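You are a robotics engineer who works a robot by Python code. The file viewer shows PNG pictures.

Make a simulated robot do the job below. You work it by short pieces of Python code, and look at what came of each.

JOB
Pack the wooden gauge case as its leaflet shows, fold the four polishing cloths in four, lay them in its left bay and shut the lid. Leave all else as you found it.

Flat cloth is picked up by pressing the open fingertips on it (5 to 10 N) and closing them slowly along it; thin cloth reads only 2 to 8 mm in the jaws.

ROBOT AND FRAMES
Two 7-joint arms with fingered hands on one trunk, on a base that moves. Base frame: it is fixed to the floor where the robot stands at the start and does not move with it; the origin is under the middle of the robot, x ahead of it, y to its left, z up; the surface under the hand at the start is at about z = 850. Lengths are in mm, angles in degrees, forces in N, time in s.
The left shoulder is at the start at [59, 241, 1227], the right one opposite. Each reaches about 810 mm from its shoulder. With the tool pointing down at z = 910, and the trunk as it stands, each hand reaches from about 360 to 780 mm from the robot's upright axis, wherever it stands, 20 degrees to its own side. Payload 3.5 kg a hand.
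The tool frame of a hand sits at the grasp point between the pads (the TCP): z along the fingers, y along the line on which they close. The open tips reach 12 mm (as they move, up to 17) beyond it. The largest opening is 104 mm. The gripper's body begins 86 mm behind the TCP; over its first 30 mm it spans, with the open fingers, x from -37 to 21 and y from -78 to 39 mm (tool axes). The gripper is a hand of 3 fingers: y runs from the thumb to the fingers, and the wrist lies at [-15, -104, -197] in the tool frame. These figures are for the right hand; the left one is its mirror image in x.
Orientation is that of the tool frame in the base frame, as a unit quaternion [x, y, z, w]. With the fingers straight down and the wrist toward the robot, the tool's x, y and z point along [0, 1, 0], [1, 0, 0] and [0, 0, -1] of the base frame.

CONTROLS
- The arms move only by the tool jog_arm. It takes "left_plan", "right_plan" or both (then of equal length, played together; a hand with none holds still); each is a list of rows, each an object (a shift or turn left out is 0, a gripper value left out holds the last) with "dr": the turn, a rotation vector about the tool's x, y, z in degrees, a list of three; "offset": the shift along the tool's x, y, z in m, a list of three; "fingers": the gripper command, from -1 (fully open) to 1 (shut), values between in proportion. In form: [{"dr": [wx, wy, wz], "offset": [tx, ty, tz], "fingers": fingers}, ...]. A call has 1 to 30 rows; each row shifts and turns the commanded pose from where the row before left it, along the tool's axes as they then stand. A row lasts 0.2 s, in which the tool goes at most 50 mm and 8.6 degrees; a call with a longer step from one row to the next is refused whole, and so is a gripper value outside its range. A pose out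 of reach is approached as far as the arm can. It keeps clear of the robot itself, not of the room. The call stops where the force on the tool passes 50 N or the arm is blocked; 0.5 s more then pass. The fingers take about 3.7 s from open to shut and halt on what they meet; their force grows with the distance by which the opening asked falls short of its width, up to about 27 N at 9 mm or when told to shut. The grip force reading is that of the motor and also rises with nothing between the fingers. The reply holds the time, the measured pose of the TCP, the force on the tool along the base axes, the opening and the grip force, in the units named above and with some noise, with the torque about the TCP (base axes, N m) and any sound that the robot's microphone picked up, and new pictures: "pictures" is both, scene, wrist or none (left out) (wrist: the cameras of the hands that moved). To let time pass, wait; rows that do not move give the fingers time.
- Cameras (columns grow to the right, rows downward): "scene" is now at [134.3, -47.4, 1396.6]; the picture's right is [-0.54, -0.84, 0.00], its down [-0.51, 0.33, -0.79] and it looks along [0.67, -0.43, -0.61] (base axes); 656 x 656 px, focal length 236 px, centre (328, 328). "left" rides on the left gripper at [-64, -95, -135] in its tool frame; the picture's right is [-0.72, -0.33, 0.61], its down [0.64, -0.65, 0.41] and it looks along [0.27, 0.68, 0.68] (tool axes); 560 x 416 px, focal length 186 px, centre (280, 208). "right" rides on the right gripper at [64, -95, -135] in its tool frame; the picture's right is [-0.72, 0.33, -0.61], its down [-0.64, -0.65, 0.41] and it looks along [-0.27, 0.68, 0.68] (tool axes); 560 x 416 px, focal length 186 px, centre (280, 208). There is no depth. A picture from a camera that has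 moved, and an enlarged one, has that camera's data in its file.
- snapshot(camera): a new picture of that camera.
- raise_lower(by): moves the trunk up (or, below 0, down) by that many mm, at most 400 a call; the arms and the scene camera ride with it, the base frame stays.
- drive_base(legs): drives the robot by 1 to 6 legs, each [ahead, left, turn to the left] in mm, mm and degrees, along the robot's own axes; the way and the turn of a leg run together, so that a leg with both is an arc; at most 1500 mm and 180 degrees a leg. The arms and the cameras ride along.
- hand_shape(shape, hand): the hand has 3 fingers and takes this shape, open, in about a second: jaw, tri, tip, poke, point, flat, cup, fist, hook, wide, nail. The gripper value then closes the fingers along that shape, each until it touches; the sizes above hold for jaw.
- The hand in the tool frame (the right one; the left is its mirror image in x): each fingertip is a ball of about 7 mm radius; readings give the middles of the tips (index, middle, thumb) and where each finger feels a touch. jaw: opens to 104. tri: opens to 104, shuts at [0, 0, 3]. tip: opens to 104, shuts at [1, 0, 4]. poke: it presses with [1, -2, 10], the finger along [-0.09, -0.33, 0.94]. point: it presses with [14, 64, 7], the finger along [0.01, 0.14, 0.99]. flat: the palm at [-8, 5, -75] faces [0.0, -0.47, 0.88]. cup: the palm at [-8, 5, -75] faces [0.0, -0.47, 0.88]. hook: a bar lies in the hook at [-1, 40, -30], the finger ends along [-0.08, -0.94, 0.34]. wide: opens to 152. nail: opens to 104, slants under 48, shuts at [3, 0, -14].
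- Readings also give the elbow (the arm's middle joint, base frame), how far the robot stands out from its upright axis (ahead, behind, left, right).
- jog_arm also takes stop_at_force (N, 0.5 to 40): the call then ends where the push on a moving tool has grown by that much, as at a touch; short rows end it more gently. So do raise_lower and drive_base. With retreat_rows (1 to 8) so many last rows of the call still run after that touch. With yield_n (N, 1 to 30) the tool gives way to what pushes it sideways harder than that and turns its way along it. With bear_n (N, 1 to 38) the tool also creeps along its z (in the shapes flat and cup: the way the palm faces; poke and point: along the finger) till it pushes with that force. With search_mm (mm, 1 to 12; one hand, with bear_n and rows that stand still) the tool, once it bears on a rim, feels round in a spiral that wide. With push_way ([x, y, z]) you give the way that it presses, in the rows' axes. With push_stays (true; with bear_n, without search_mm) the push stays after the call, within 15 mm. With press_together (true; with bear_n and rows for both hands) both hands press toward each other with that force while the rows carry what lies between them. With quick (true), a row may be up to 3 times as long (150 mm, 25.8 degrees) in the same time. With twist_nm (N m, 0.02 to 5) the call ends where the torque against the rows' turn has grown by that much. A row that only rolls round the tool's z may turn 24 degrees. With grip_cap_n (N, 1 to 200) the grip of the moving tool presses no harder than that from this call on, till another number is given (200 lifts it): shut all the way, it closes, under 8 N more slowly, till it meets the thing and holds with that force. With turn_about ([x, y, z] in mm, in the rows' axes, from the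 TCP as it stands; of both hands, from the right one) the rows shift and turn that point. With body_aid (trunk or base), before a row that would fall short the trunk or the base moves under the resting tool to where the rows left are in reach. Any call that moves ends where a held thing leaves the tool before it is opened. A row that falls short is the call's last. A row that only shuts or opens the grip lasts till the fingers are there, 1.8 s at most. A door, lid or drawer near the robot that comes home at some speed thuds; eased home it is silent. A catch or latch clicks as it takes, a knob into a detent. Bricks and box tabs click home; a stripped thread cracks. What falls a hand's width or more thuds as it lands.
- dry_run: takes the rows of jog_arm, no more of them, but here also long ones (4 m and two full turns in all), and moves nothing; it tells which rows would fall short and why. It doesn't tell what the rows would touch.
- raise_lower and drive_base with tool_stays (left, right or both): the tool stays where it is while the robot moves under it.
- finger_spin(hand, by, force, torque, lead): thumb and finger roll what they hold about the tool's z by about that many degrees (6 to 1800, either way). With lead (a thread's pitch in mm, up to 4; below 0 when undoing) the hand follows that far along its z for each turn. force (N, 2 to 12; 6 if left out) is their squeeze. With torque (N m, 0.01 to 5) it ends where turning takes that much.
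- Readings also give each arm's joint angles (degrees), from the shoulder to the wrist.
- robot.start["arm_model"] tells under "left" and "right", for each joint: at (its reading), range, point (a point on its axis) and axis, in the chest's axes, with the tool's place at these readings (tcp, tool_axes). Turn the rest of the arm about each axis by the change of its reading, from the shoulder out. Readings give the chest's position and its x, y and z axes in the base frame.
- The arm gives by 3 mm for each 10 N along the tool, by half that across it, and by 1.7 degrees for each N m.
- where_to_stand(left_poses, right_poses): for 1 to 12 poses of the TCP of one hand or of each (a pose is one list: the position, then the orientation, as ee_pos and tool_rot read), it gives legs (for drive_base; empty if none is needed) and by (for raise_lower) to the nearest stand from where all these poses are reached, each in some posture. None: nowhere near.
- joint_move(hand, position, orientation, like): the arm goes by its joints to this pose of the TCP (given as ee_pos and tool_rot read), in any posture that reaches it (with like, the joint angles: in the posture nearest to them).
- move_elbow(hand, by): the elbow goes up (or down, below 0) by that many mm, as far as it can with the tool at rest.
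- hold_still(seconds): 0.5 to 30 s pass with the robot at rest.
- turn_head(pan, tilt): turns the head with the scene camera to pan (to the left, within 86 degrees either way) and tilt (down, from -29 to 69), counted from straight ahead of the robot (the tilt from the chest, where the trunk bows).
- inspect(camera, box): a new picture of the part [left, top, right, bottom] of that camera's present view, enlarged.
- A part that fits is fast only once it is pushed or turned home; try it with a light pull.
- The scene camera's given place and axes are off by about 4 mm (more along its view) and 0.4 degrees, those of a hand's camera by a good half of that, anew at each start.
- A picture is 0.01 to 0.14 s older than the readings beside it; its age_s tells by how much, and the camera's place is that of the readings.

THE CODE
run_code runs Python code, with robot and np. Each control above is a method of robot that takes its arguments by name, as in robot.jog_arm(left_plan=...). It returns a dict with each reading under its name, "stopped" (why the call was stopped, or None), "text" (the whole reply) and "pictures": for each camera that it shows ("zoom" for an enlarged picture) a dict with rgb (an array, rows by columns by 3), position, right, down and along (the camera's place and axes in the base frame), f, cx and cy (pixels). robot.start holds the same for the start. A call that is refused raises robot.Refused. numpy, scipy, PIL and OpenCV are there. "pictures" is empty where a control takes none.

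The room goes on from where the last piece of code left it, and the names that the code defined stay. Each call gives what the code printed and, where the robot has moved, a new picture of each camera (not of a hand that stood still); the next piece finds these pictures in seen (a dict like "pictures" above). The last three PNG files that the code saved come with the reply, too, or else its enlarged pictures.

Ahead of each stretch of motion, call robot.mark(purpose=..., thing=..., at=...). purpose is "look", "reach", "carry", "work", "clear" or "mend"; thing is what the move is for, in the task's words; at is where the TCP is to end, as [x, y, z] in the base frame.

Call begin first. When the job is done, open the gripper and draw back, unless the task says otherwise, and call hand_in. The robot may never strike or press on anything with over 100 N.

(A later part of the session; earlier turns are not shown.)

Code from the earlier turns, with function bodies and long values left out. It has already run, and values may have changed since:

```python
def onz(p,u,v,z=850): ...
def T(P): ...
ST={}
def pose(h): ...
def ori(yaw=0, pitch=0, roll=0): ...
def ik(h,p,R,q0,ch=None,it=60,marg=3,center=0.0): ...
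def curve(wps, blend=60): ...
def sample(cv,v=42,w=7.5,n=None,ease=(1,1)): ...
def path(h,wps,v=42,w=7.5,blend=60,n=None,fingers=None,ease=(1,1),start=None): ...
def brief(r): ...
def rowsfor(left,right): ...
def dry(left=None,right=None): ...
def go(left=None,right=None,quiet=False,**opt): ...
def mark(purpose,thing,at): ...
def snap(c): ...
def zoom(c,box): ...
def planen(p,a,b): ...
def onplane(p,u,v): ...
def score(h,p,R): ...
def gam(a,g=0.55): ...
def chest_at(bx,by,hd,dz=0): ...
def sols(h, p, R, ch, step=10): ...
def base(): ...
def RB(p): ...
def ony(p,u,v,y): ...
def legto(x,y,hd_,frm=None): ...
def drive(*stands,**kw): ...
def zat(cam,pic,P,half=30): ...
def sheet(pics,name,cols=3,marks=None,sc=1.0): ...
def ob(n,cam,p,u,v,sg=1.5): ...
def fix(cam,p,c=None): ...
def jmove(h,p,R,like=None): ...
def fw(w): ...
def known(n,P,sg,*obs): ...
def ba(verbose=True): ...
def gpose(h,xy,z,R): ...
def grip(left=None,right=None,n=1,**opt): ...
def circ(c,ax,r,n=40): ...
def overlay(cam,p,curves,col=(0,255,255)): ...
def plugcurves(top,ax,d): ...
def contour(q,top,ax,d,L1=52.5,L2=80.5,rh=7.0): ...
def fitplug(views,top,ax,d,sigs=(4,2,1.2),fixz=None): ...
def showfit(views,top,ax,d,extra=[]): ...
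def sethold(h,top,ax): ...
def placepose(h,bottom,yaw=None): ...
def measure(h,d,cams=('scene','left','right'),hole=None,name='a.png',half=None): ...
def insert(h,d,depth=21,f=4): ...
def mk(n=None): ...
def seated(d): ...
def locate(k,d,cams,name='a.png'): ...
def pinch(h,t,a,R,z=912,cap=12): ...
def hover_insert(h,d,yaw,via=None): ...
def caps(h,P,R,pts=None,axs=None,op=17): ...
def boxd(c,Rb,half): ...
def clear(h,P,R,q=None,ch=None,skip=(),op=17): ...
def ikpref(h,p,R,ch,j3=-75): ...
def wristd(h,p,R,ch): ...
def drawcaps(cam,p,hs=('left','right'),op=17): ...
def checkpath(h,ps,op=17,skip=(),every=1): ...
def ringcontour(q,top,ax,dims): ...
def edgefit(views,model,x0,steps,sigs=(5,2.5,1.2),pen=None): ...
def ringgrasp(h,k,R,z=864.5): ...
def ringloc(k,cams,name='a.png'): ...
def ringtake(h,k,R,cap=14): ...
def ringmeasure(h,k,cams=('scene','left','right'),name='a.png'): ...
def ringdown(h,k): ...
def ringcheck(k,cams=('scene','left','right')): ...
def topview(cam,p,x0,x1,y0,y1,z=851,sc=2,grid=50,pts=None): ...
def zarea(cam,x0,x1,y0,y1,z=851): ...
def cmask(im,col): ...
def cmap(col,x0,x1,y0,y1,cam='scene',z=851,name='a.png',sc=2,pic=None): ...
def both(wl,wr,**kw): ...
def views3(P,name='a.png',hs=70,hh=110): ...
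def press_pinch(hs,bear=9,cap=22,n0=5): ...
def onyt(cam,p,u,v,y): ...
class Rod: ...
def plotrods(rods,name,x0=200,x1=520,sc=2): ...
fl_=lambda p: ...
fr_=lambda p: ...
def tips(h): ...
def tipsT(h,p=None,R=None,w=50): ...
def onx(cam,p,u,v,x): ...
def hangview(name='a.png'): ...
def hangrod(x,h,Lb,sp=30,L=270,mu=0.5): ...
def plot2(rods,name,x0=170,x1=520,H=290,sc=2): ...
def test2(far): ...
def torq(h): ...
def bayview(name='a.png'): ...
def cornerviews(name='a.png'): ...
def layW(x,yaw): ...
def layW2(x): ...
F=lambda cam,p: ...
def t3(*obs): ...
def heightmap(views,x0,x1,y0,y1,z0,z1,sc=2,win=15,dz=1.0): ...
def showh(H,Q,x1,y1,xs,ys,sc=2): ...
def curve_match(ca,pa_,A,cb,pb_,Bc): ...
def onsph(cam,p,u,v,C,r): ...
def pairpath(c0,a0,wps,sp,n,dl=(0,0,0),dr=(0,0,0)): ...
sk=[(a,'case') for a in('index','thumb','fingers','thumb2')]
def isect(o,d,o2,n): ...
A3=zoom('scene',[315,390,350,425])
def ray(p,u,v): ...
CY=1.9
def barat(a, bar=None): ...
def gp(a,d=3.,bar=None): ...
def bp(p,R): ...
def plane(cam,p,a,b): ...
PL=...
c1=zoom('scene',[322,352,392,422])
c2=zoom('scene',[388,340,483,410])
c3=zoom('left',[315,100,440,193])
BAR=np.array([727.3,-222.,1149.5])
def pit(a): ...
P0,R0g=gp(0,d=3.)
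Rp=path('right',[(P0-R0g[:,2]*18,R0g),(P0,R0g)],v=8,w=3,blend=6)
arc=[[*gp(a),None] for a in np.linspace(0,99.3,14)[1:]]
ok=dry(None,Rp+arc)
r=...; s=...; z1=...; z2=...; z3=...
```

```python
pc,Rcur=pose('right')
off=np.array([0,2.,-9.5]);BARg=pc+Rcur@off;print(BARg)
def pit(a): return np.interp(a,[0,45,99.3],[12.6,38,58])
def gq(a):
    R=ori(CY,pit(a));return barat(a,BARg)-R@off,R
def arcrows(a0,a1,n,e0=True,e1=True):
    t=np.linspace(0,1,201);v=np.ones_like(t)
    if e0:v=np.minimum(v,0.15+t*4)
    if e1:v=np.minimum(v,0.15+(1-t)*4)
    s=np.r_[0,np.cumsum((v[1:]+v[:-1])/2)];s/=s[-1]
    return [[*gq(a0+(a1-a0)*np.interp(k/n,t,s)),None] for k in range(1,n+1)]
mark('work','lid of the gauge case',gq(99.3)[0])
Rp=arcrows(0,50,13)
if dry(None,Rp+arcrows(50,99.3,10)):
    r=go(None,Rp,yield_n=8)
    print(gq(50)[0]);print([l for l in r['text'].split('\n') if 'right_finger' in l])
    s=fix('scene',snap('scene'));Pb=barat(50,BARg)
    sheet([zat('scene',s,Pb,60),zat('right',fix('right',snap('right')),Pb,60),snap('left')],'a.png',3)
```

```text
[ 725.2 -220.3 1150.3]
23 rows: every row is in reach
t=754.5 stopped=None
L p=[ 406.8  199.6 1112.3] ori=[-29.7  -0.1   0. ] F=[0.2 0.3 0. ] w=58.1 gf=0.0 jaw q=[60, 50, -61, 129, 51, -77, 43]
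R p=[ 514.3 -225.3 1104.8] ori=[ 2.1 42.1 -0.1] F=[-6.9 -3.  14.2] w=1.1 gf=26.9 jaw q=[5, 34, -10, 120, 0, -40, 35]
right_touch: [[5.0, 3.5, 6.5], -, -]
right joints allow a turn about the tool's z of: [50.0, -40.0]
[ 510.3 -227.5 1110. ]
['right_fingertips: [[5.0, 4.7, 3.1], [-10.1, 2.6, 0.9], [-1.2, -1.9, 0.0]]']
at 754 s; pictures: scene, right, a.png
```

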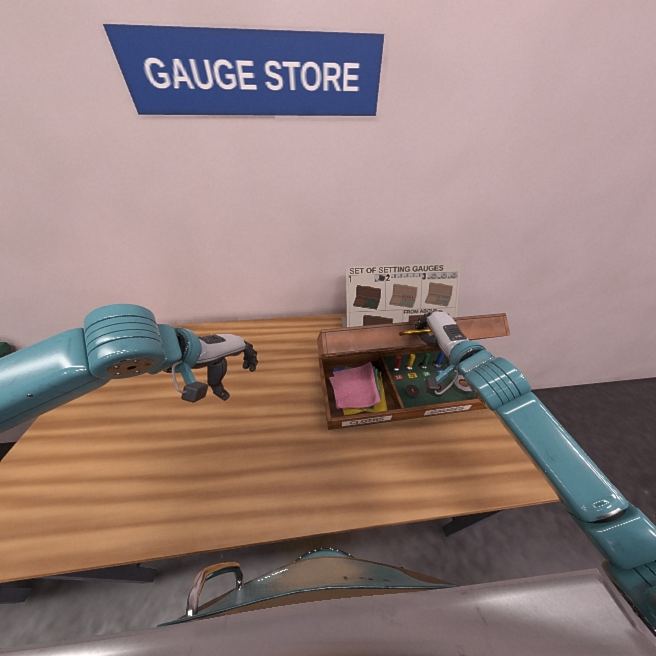

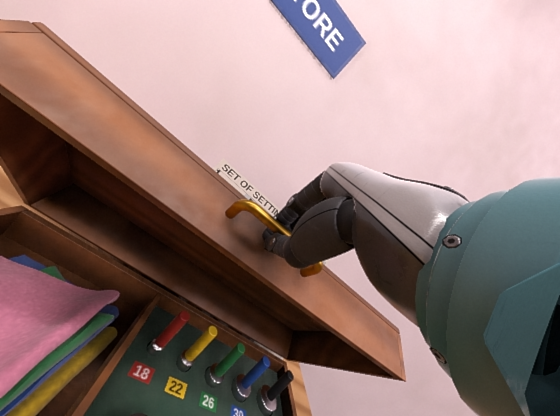

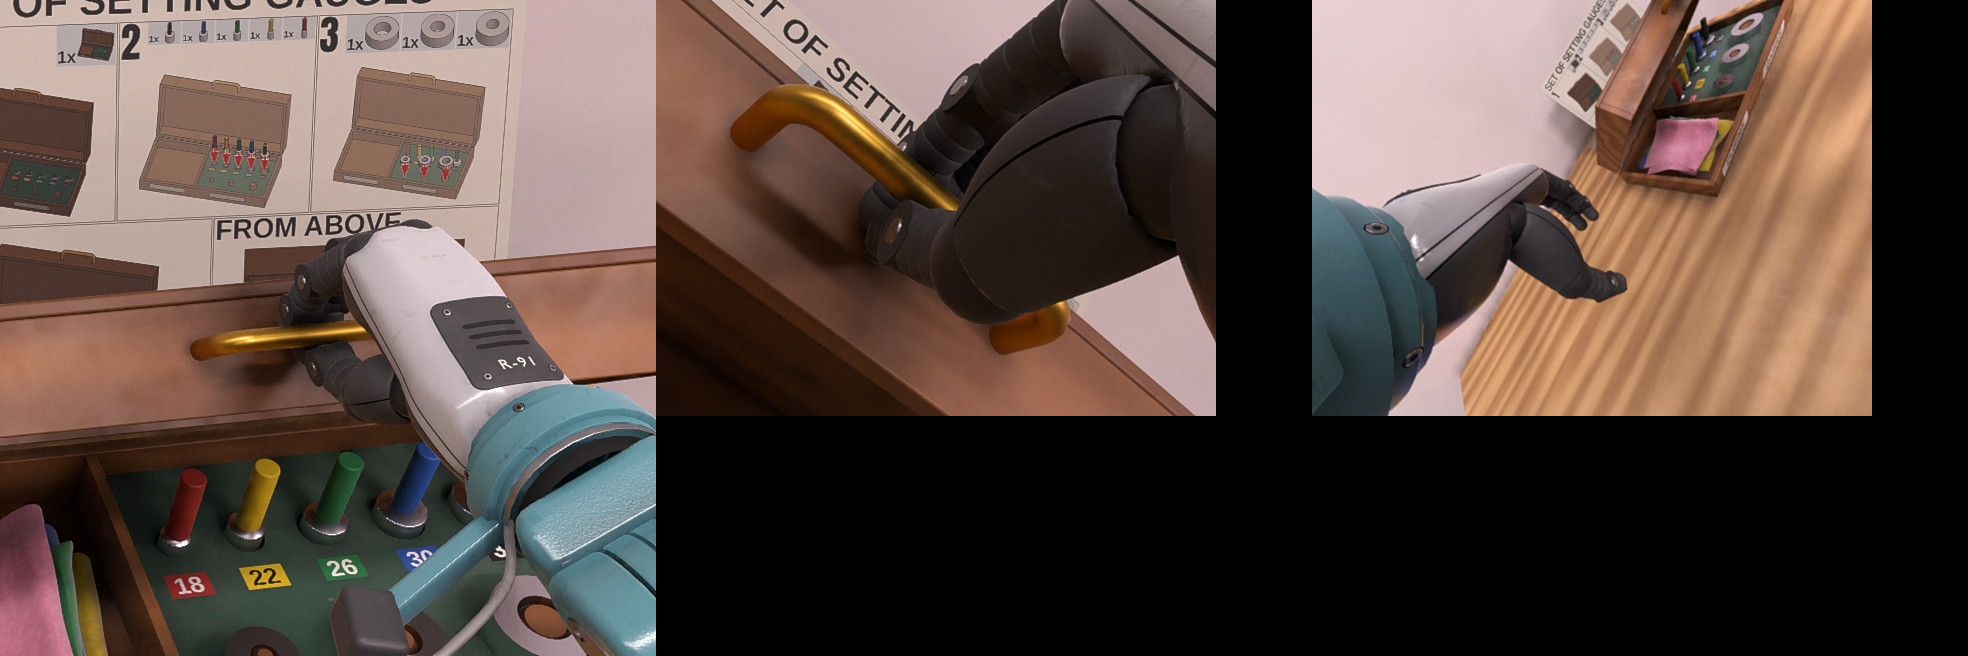

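```python
corr=-pose('right')[1][:,2]*4.0
Rp=[[p+corr*min(1,(i+1)/2),R,f] for i,(p,R,f) in enumerate([[*gq(a),None] for a in (50.3,51.5,54,58,62,66,69,70)])]
if dry(None,Rp):
    r=go(None,Rp)
    print(gq(70)[0]);print([l for l in r['text'].split('\n') if 'right_finger' in l])
    s=fix('scene',snap('scene'));Pb=barat(70,BARg)
    sheet([zat('scene',s,Pb,60),zat('right',fix('right',snap('right')),Pb,60),snap('left')],'a.png',3)
```

```text
8 rows: every row is in reach
t=756.4 stopped=None
L p=[ 408.7  199.6 1111.8] ori=[-29.7  -0.1  -0.1] F=[ 0.3 -0.1 -0.2] w=58.1 gf=0.2 jaw q=[60, 50, -61, 129, 51, -77, 43]
R p=[ 446.  -229.3 1038.5] ori=[ 2.3 45.8 -0.5] F=[ 1.1 -0.8 -1.1] w=1.1 gf=27.0 jaw q=[-17, 26, -2, 122, -13, -20, 36]
right joints allow a turn about the tool's z of: [30.0, -60.0]
[ 444.9 -229.6 1048.2]
['right_fingertips: [[5.0, 4.7, 3.1], [-10.1, 2.6, 0.9], [-0.6, -0.9, 0.2]]']
at 756 s; pictures: scene, right, a.png
```

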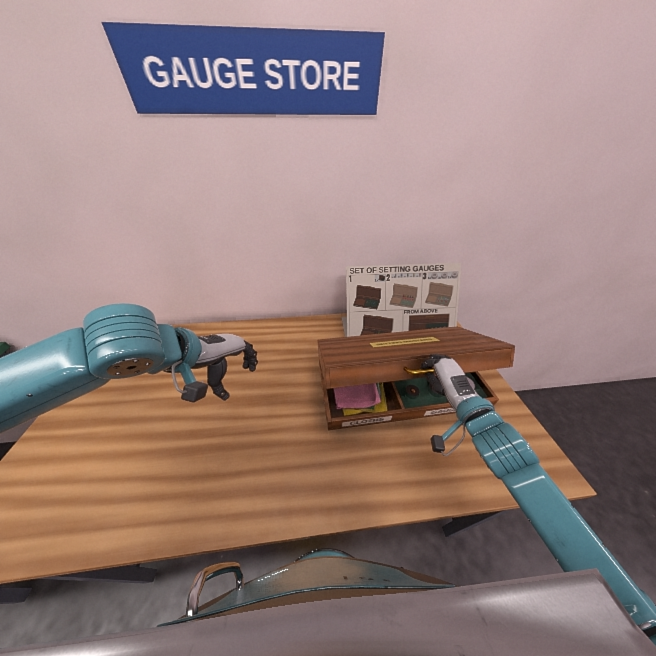

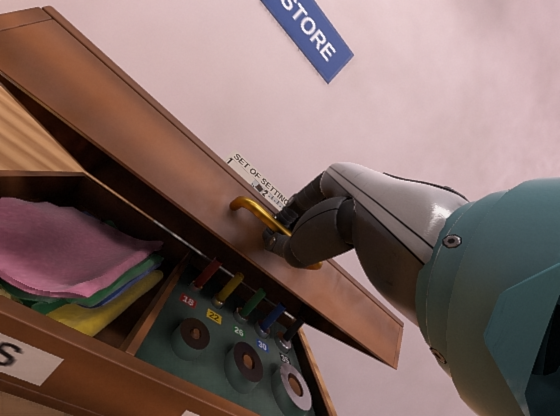

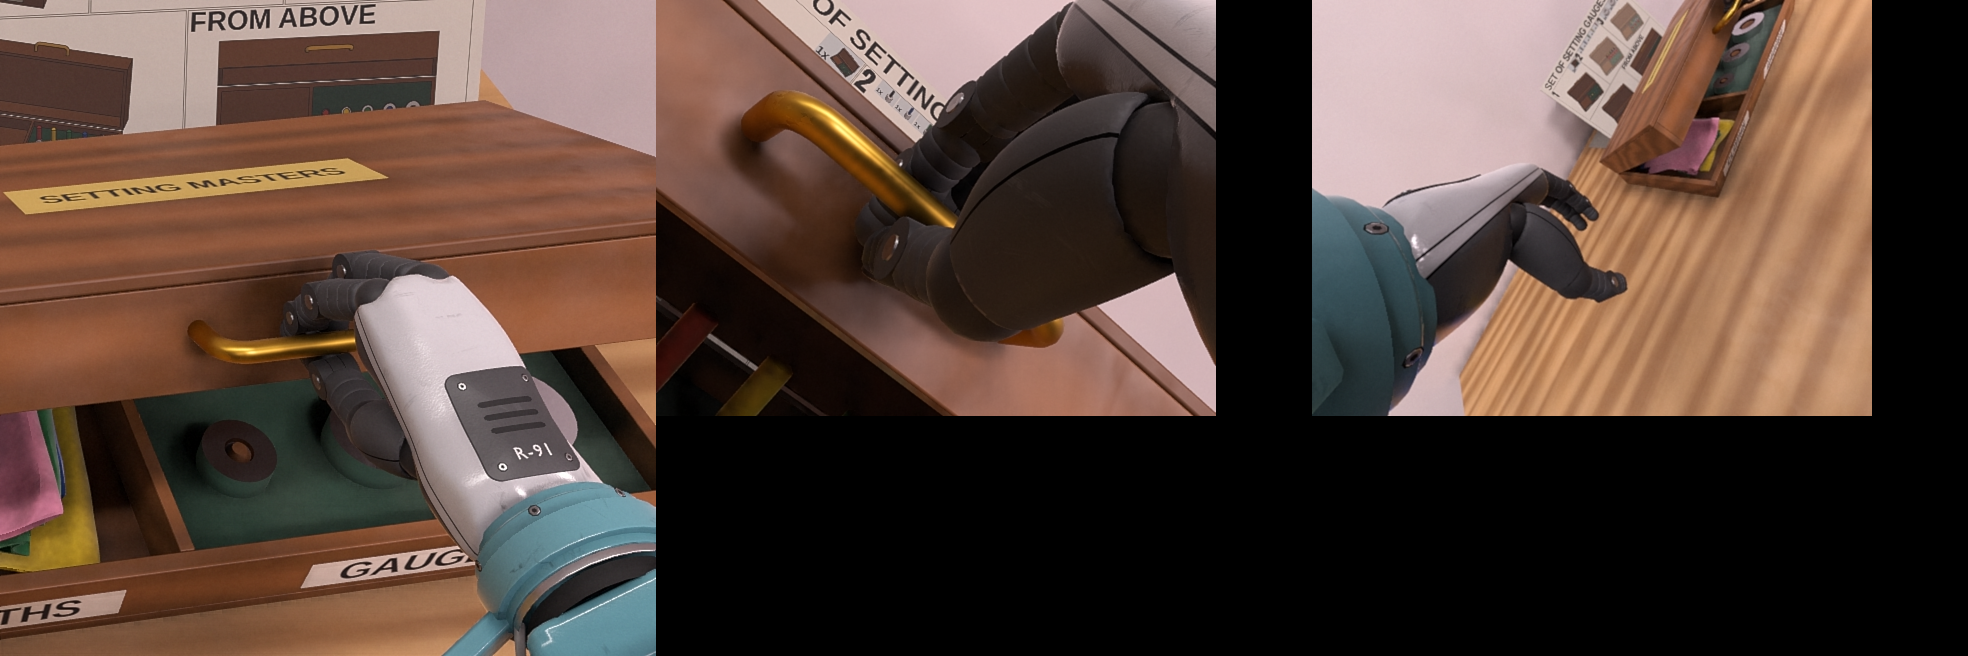

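```python
Rp=[[*gq(a),None] for a in (72.5,75,79,83,87,90,92.5,94)]
fin=[[*gq(a),None] for a in np.arange(95,104.1,1.0)]
checkpath('right',Rp+fin,op=2,skip=sk+[(n,'lid') for n in('index','thumb','fingers','thumb2','palm')])
if dry(None,Rp+fin):
    r=go(None,Rp);print(gq(94)[0])
    F=T(ST['right_ft_force'])
    if not r['stopped'] and np.linalg.norm(F)<10:
        r=go(None,fin,stop_at_force=7)
        print(gq(99.3)[0]);print([l for l in r['text'].split('\n') if 'right_finger' in l])
    s=fix('scene',snap('scene'));Pb=barat(99,BARg)
    sheet([zat('scene',s,Pb+[60,30,0],105),snap('right'),zoom('left',[280,60,480,210])],'a.png',3)
```

```text
((9.4, 'wrist/table'), np.float64(0.1)) max ik err 0.2 [-19.   3.  11.  87. -21.  32.  26.]
18 rows: every row is in reach
t=758.4 stopped=None
L p=[ 409.7  199.2 1111.4] ori=[-29.7  -0.1  -0.1] F=[0.  0.  0.1] w=58.1 gf=0.0 jaw q=[60, 50, -61, 129, 51, -77, 43]
R p=[ 402.5 -230.2  949.2] ori=[ 1.3 56.1  0.6] F=[ 6.9 -1.6 -3.4] w=1.1 gf=27.0 jaw q=[-23, 6, 8, 101, -20, 19, 29]
right_touch: [[6.1, 8.6, -11.9], -, -]
right joints allow a turn about the tool's z of: [10.0, -270.0]
[ 400.4 -231.1  950.1]
t=760.7 stopped=stopped in row 9 (right hand): the force on the tool changed by as much as was asked; the commanded pose now lies on the row's line, as far along as the tool got
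L p=[ 409.1  199.3 1111.4] ori=[-29.7  -0.1  -0.1] F=[-0.2  0.1 -0.2] w=58.1 gf=0.0 jaw q=[60, 50, -61, 129, 51, -77, 43]
R p=[ 398.  -231.4  920.6] ori=[ 1.9 58.4 -0.2] F=[ 4.6 -2.3 -1.5] w=0.4 gf=27.0 jaw q=[-20, 4, 10, 91, -20, 29, 25]
right_touch: [[7.9, 9.9, -12.2], -, -]
right joints allow a turn about the tool's z of: [10.0, -210.0]
stopped in row 9 (right hand): the force on the tool changed by as much as was asked; the commanded pose now lies on the row's line, as far along as the tool got
[ 396.3 -231.2  926.4]
['right_fingertips: [[7.1, 5.7, 2.5], [-10.4, 2.2, 1.8], [0.0, 1.3, 0.0]]']
at 761 s; pictures: scene, right, a.png
```

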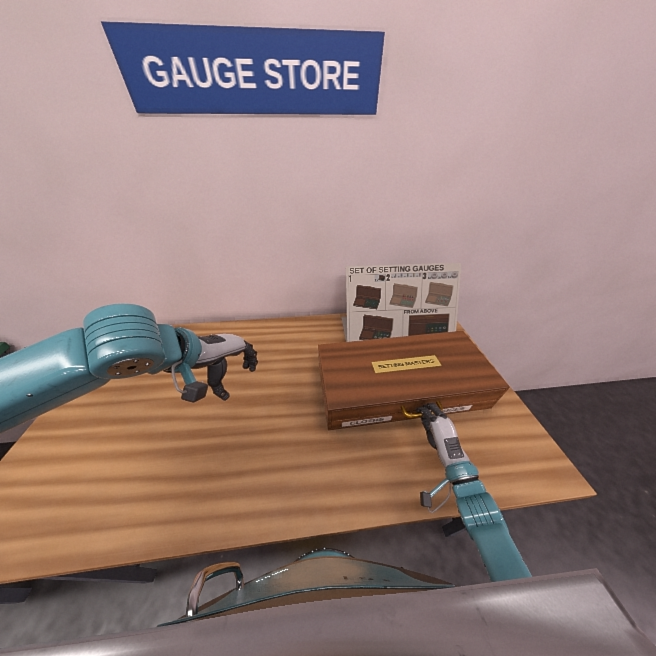

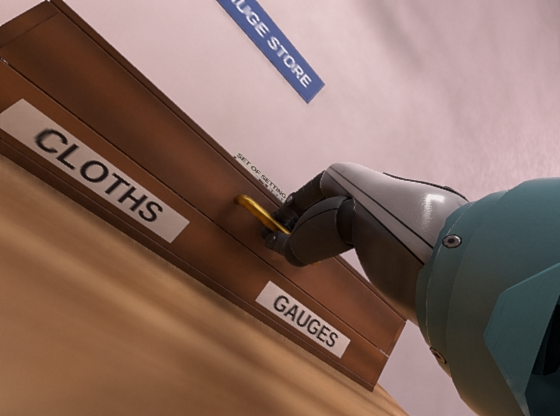

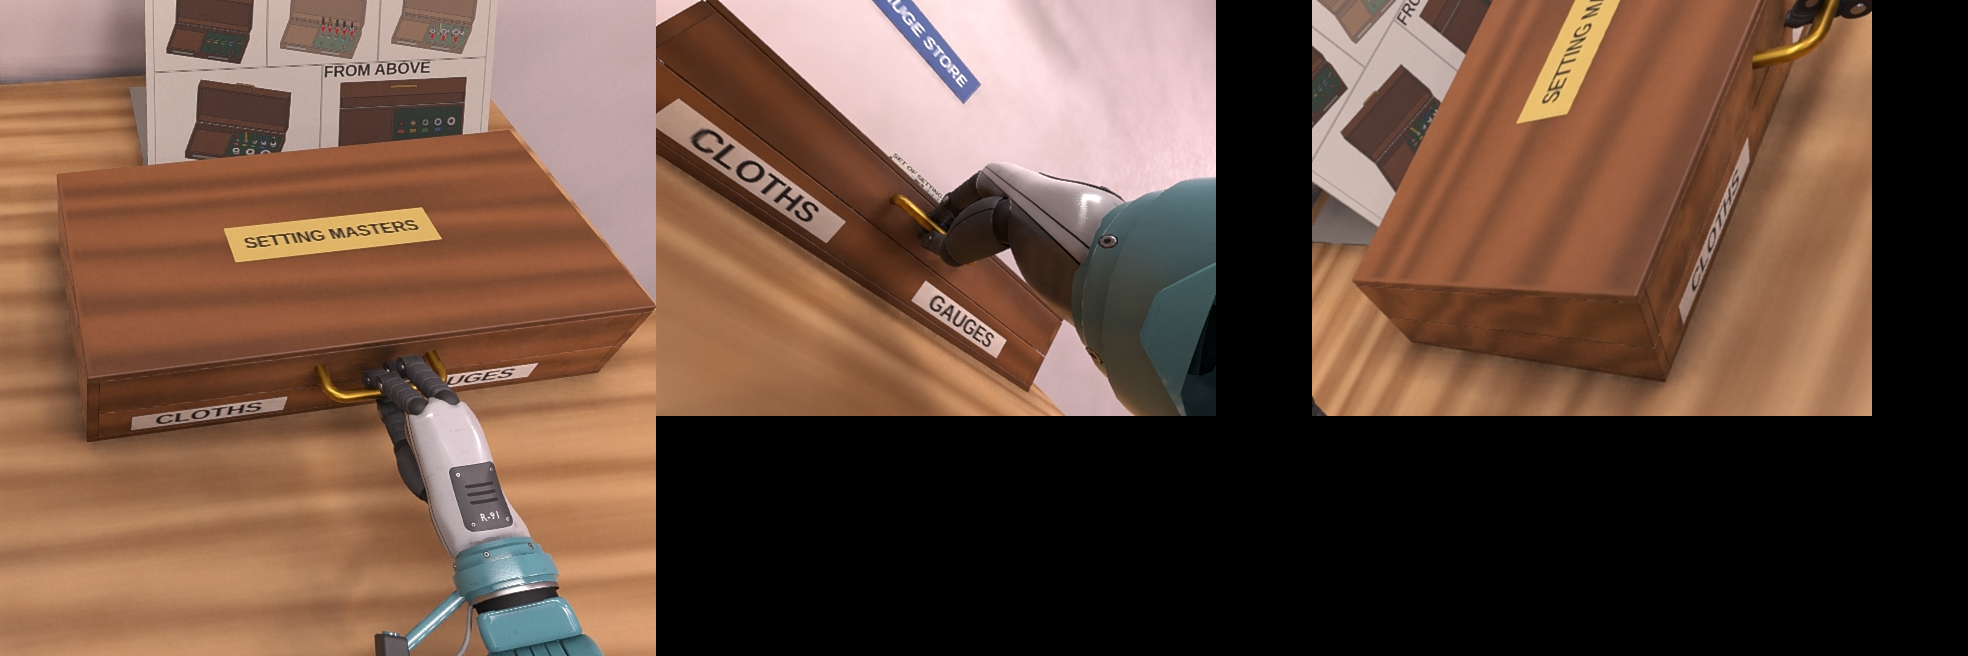

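```python
sheet([zoom('right',[0,30,140,134]),zoom('right',[320,290,460,394]),zoom('left',[345,140,437,208])],'b.png',3)
pc,Rcur=pose('right');zt=Rcur[:,2]
p1=pc+[0,0,4]-zt*3
end=np.array([345,-262,1040.])
mark('clear','lid of the gauge case',end)
rows=[[pc,Rcur,fw(14)],[pc+[0,0,2]-zt*1.5,Rcur,fw(24)],[p1,Rcur,None]]
Rp=path('right',[(p1-zt*42,Rcur),(end,ori(2,45))],v=16,blend=20,start=(p1,Rcur))
Rp[min(5,len(Rp)-1)][2]=fw(60)
print([np.round(x[0]) for x in Rp])
if dry(None,rows+Rp):
    r=go(None,rows+Rp)
    s=fix('scene',snap('scene'))
    sheet([zat('scene',s,Pb+[90,0,0],115),snap('right'),zoom('left',[280,0,560,208])],'a.png',3)
```

```text
[array([ 390., -232.,  930.]), array([ 380., -232.,  936.]), array([ 368., -233.,  945.]), array([ 360., -235.,  956.]), array([ 356., -240.,  970.]), array([ 354., -244.,  984.]), array([ 352., -248.,  998.]), array([ 350., -253., 1012.]), array([ 347., -257., 1025.]), array([ 346., -260., 1035.]), array([ 345., -262., 1040.])]
14 rows: every row is in reach
t=765.5 stopped=None
L p=[ 408.7  199.6 1111.7] ori=[-29.7  -0.1  -0.1] F=[-0.1  0.3 -0.2] w=58.1 gf=0.1 jaw q=[60, 50, -61, 129, 51, -77, 43]
R p=[ 343.9 -260.9 1040.4] ori=[ 2.1 45.1 -0.1] F=[ 0.9 -0.4 -0.1] w=58.5 gf=0.0 jaw q=[-41, 25, 12, 132, -12, -9, 38]
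right joints allow a turn about the tool's z of: [30.0, -70.0]
at 765 s; pictures: scene, right, b.png, a.png
```

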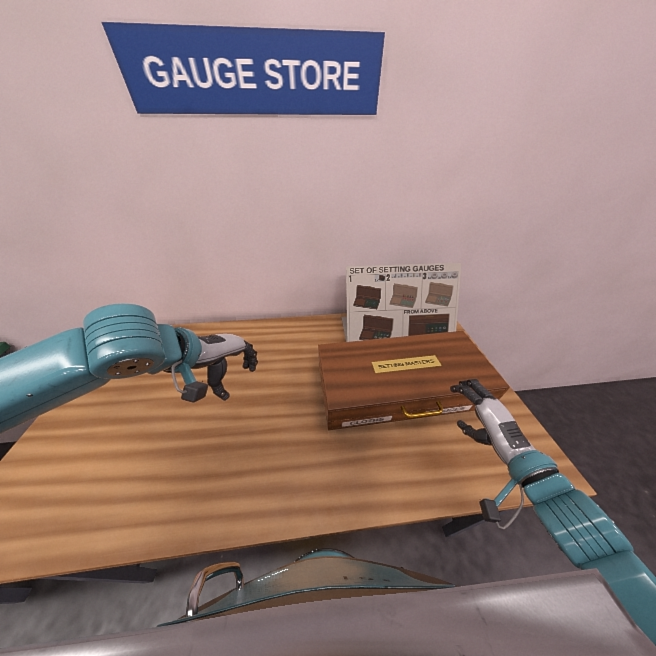

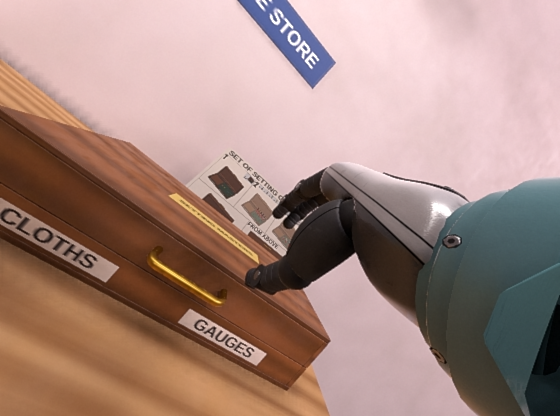

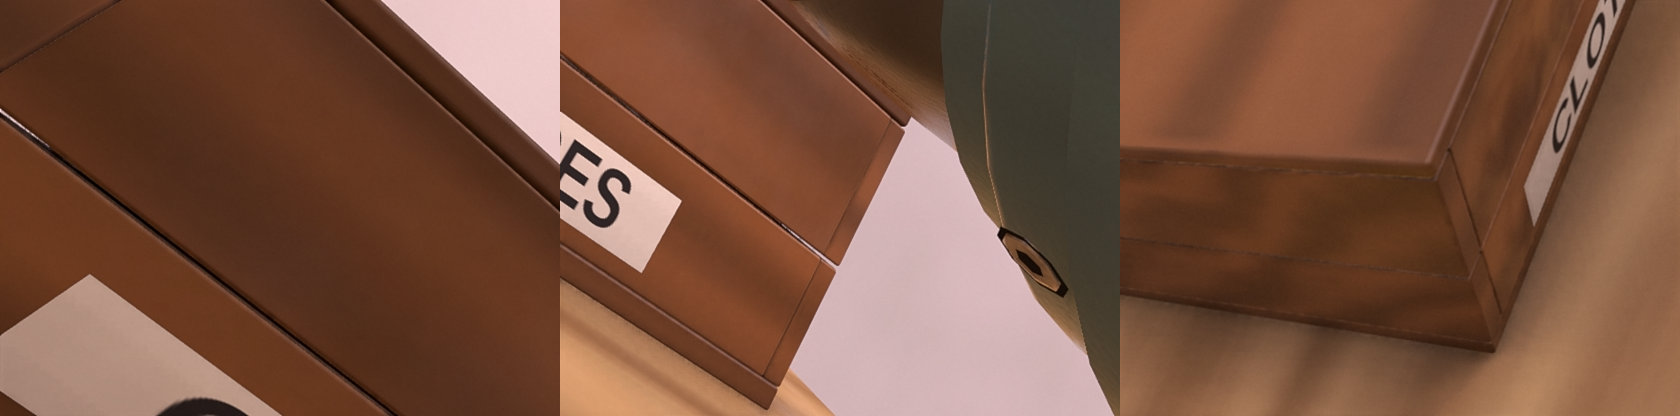

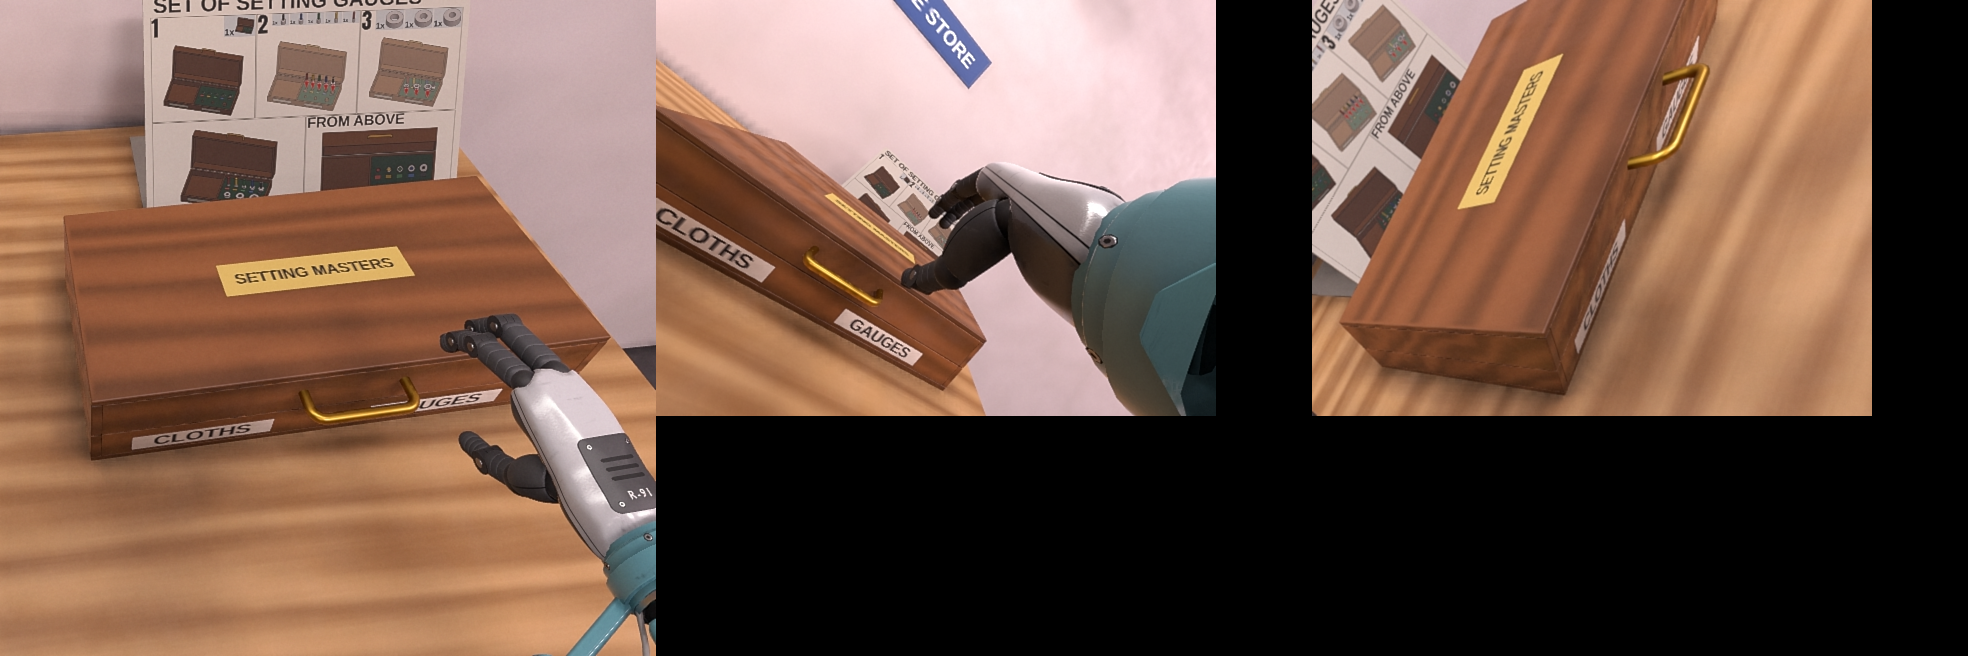

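```python
sheet([zoom('right',[250,325,342,393]),zoom('right',[0,160,130,257]),zoom('left',[365,150,430,198]),zoom('scene',[318,395,358,435]),zoom('scene',[342,262,462,345]),zoom('scene',[405,305,460,340])],'a.png',3)
sheet([A3,zoom('scene',[315,400,350,435])],'b.png',2)
zz=zoom('scene',[315,400,350,435]);print(T(onz(fix('scene',A3),1587-1312,531,850)))
```

```text
[409.6  17.8 850. ]
at 765 s; pictures: a.png, b.png
```

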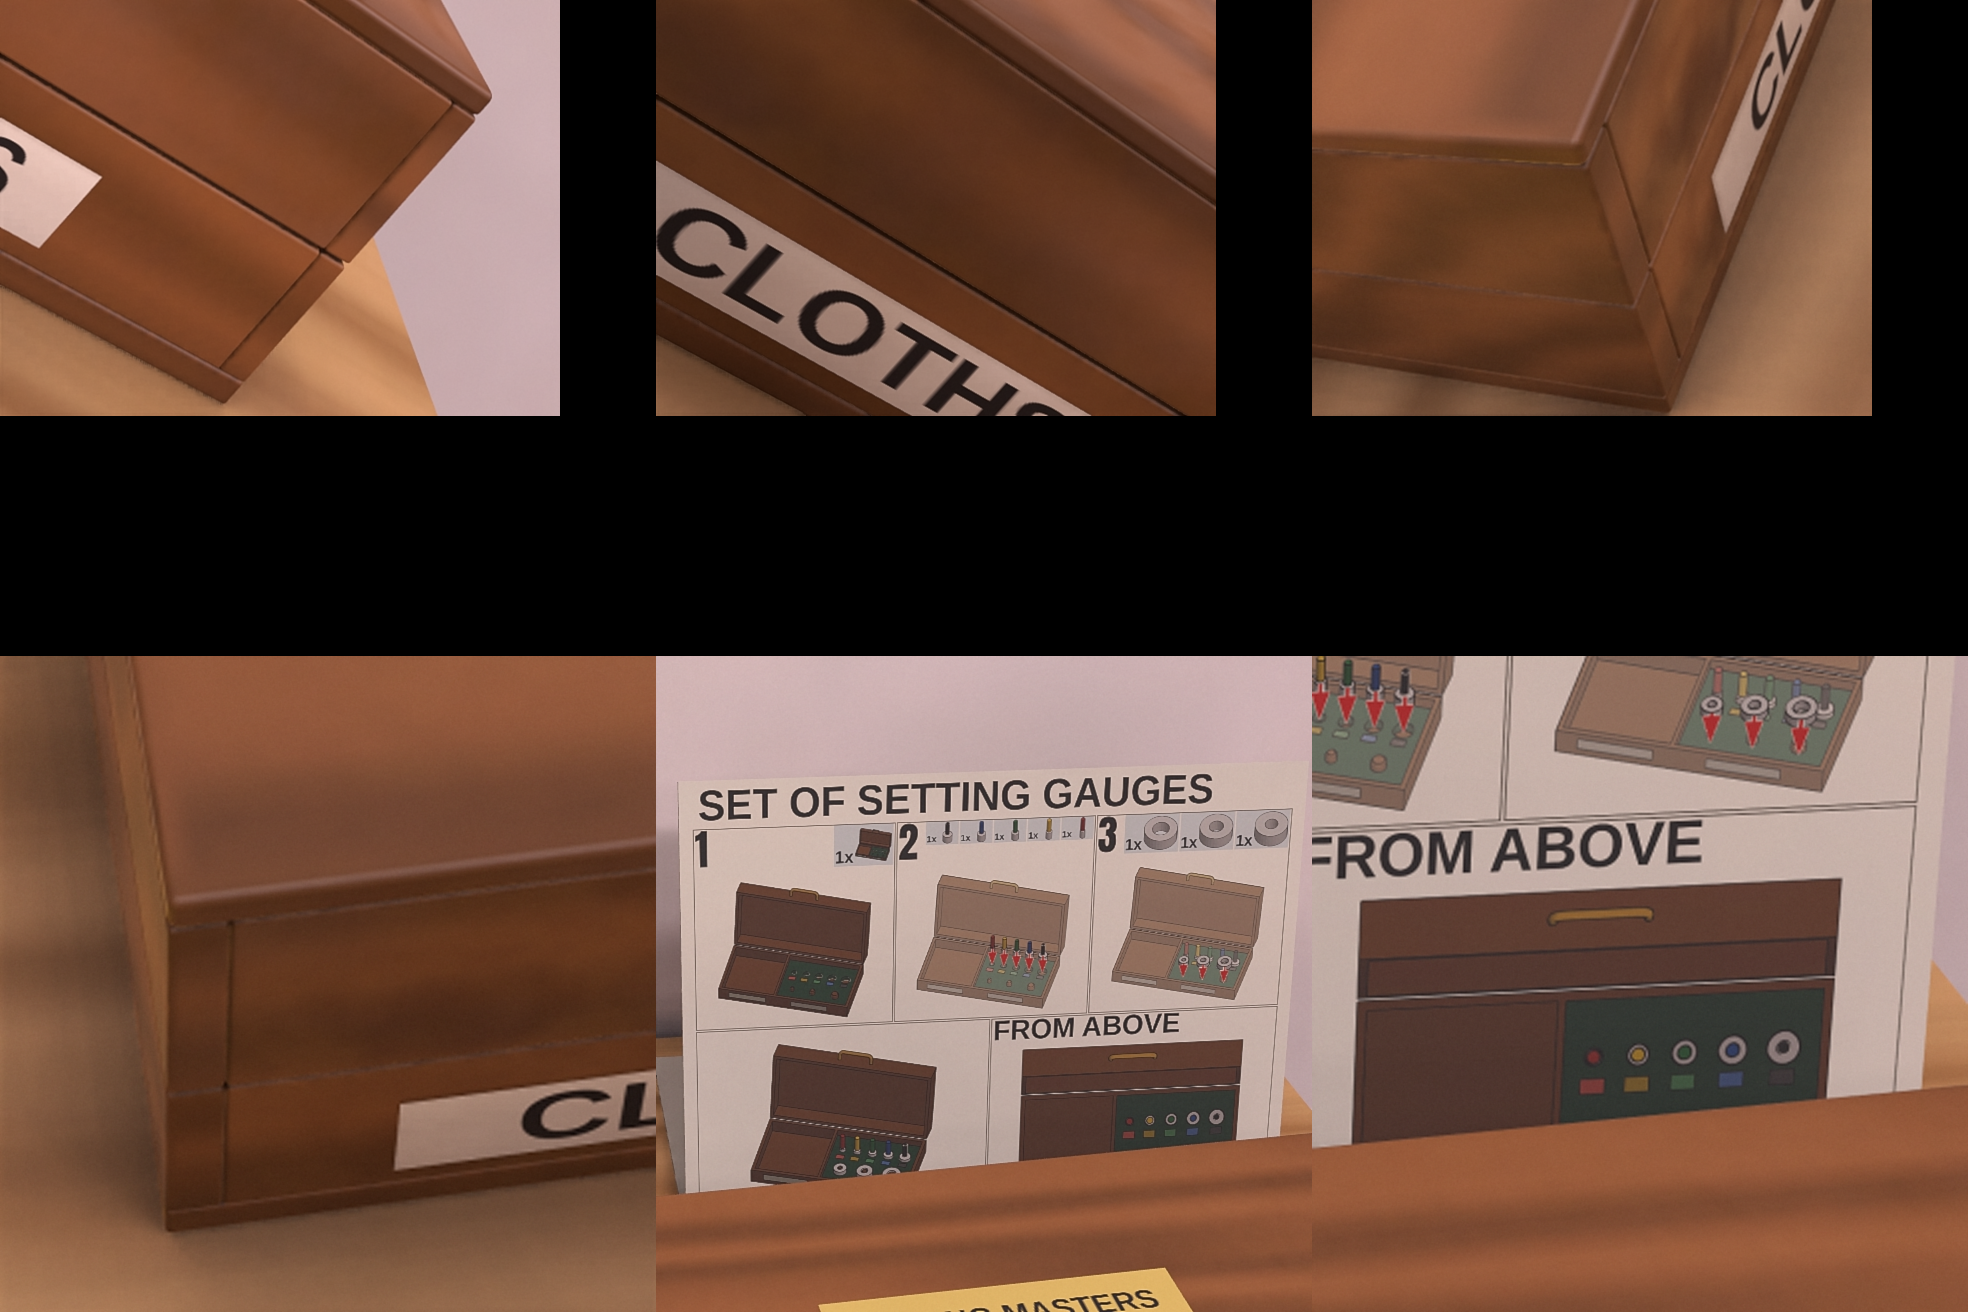

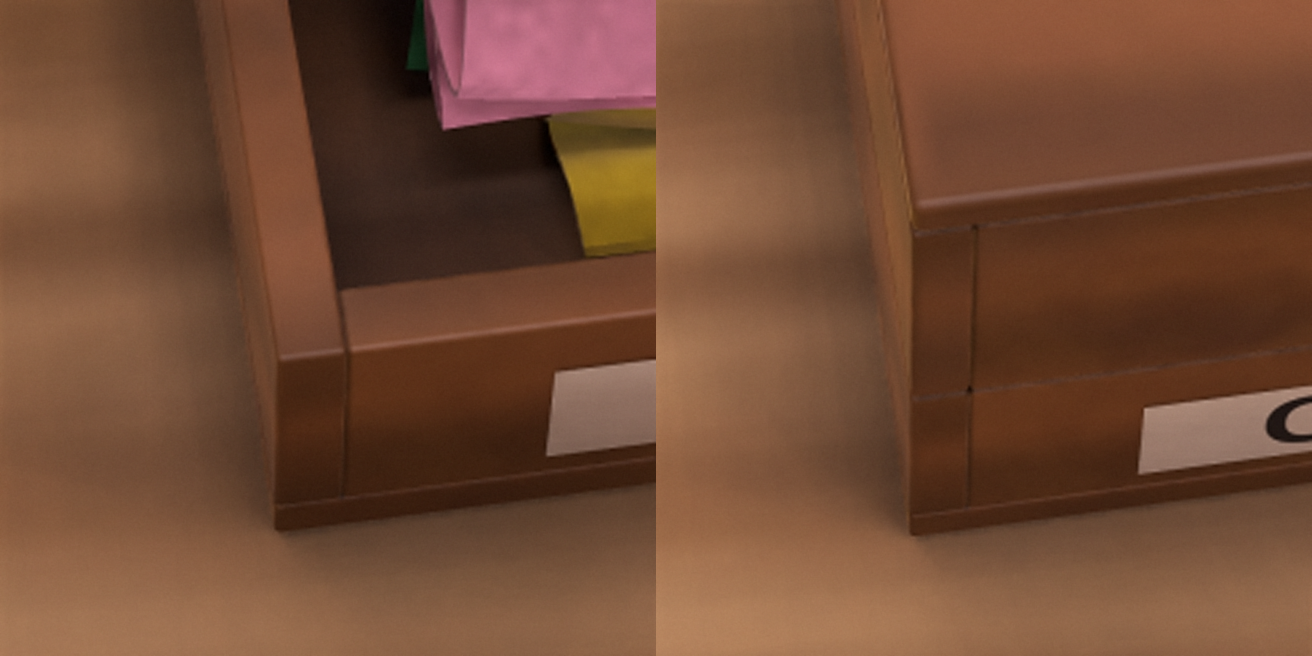

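```python
print(T(onz(fix('scene',zz),910-656,535,850)))
```

```text
[409.7  17.7 850. ]
at 765 s; pictures: none, as the robot has not moved
```

Request:
hand_in()

```text
Handed in.
```

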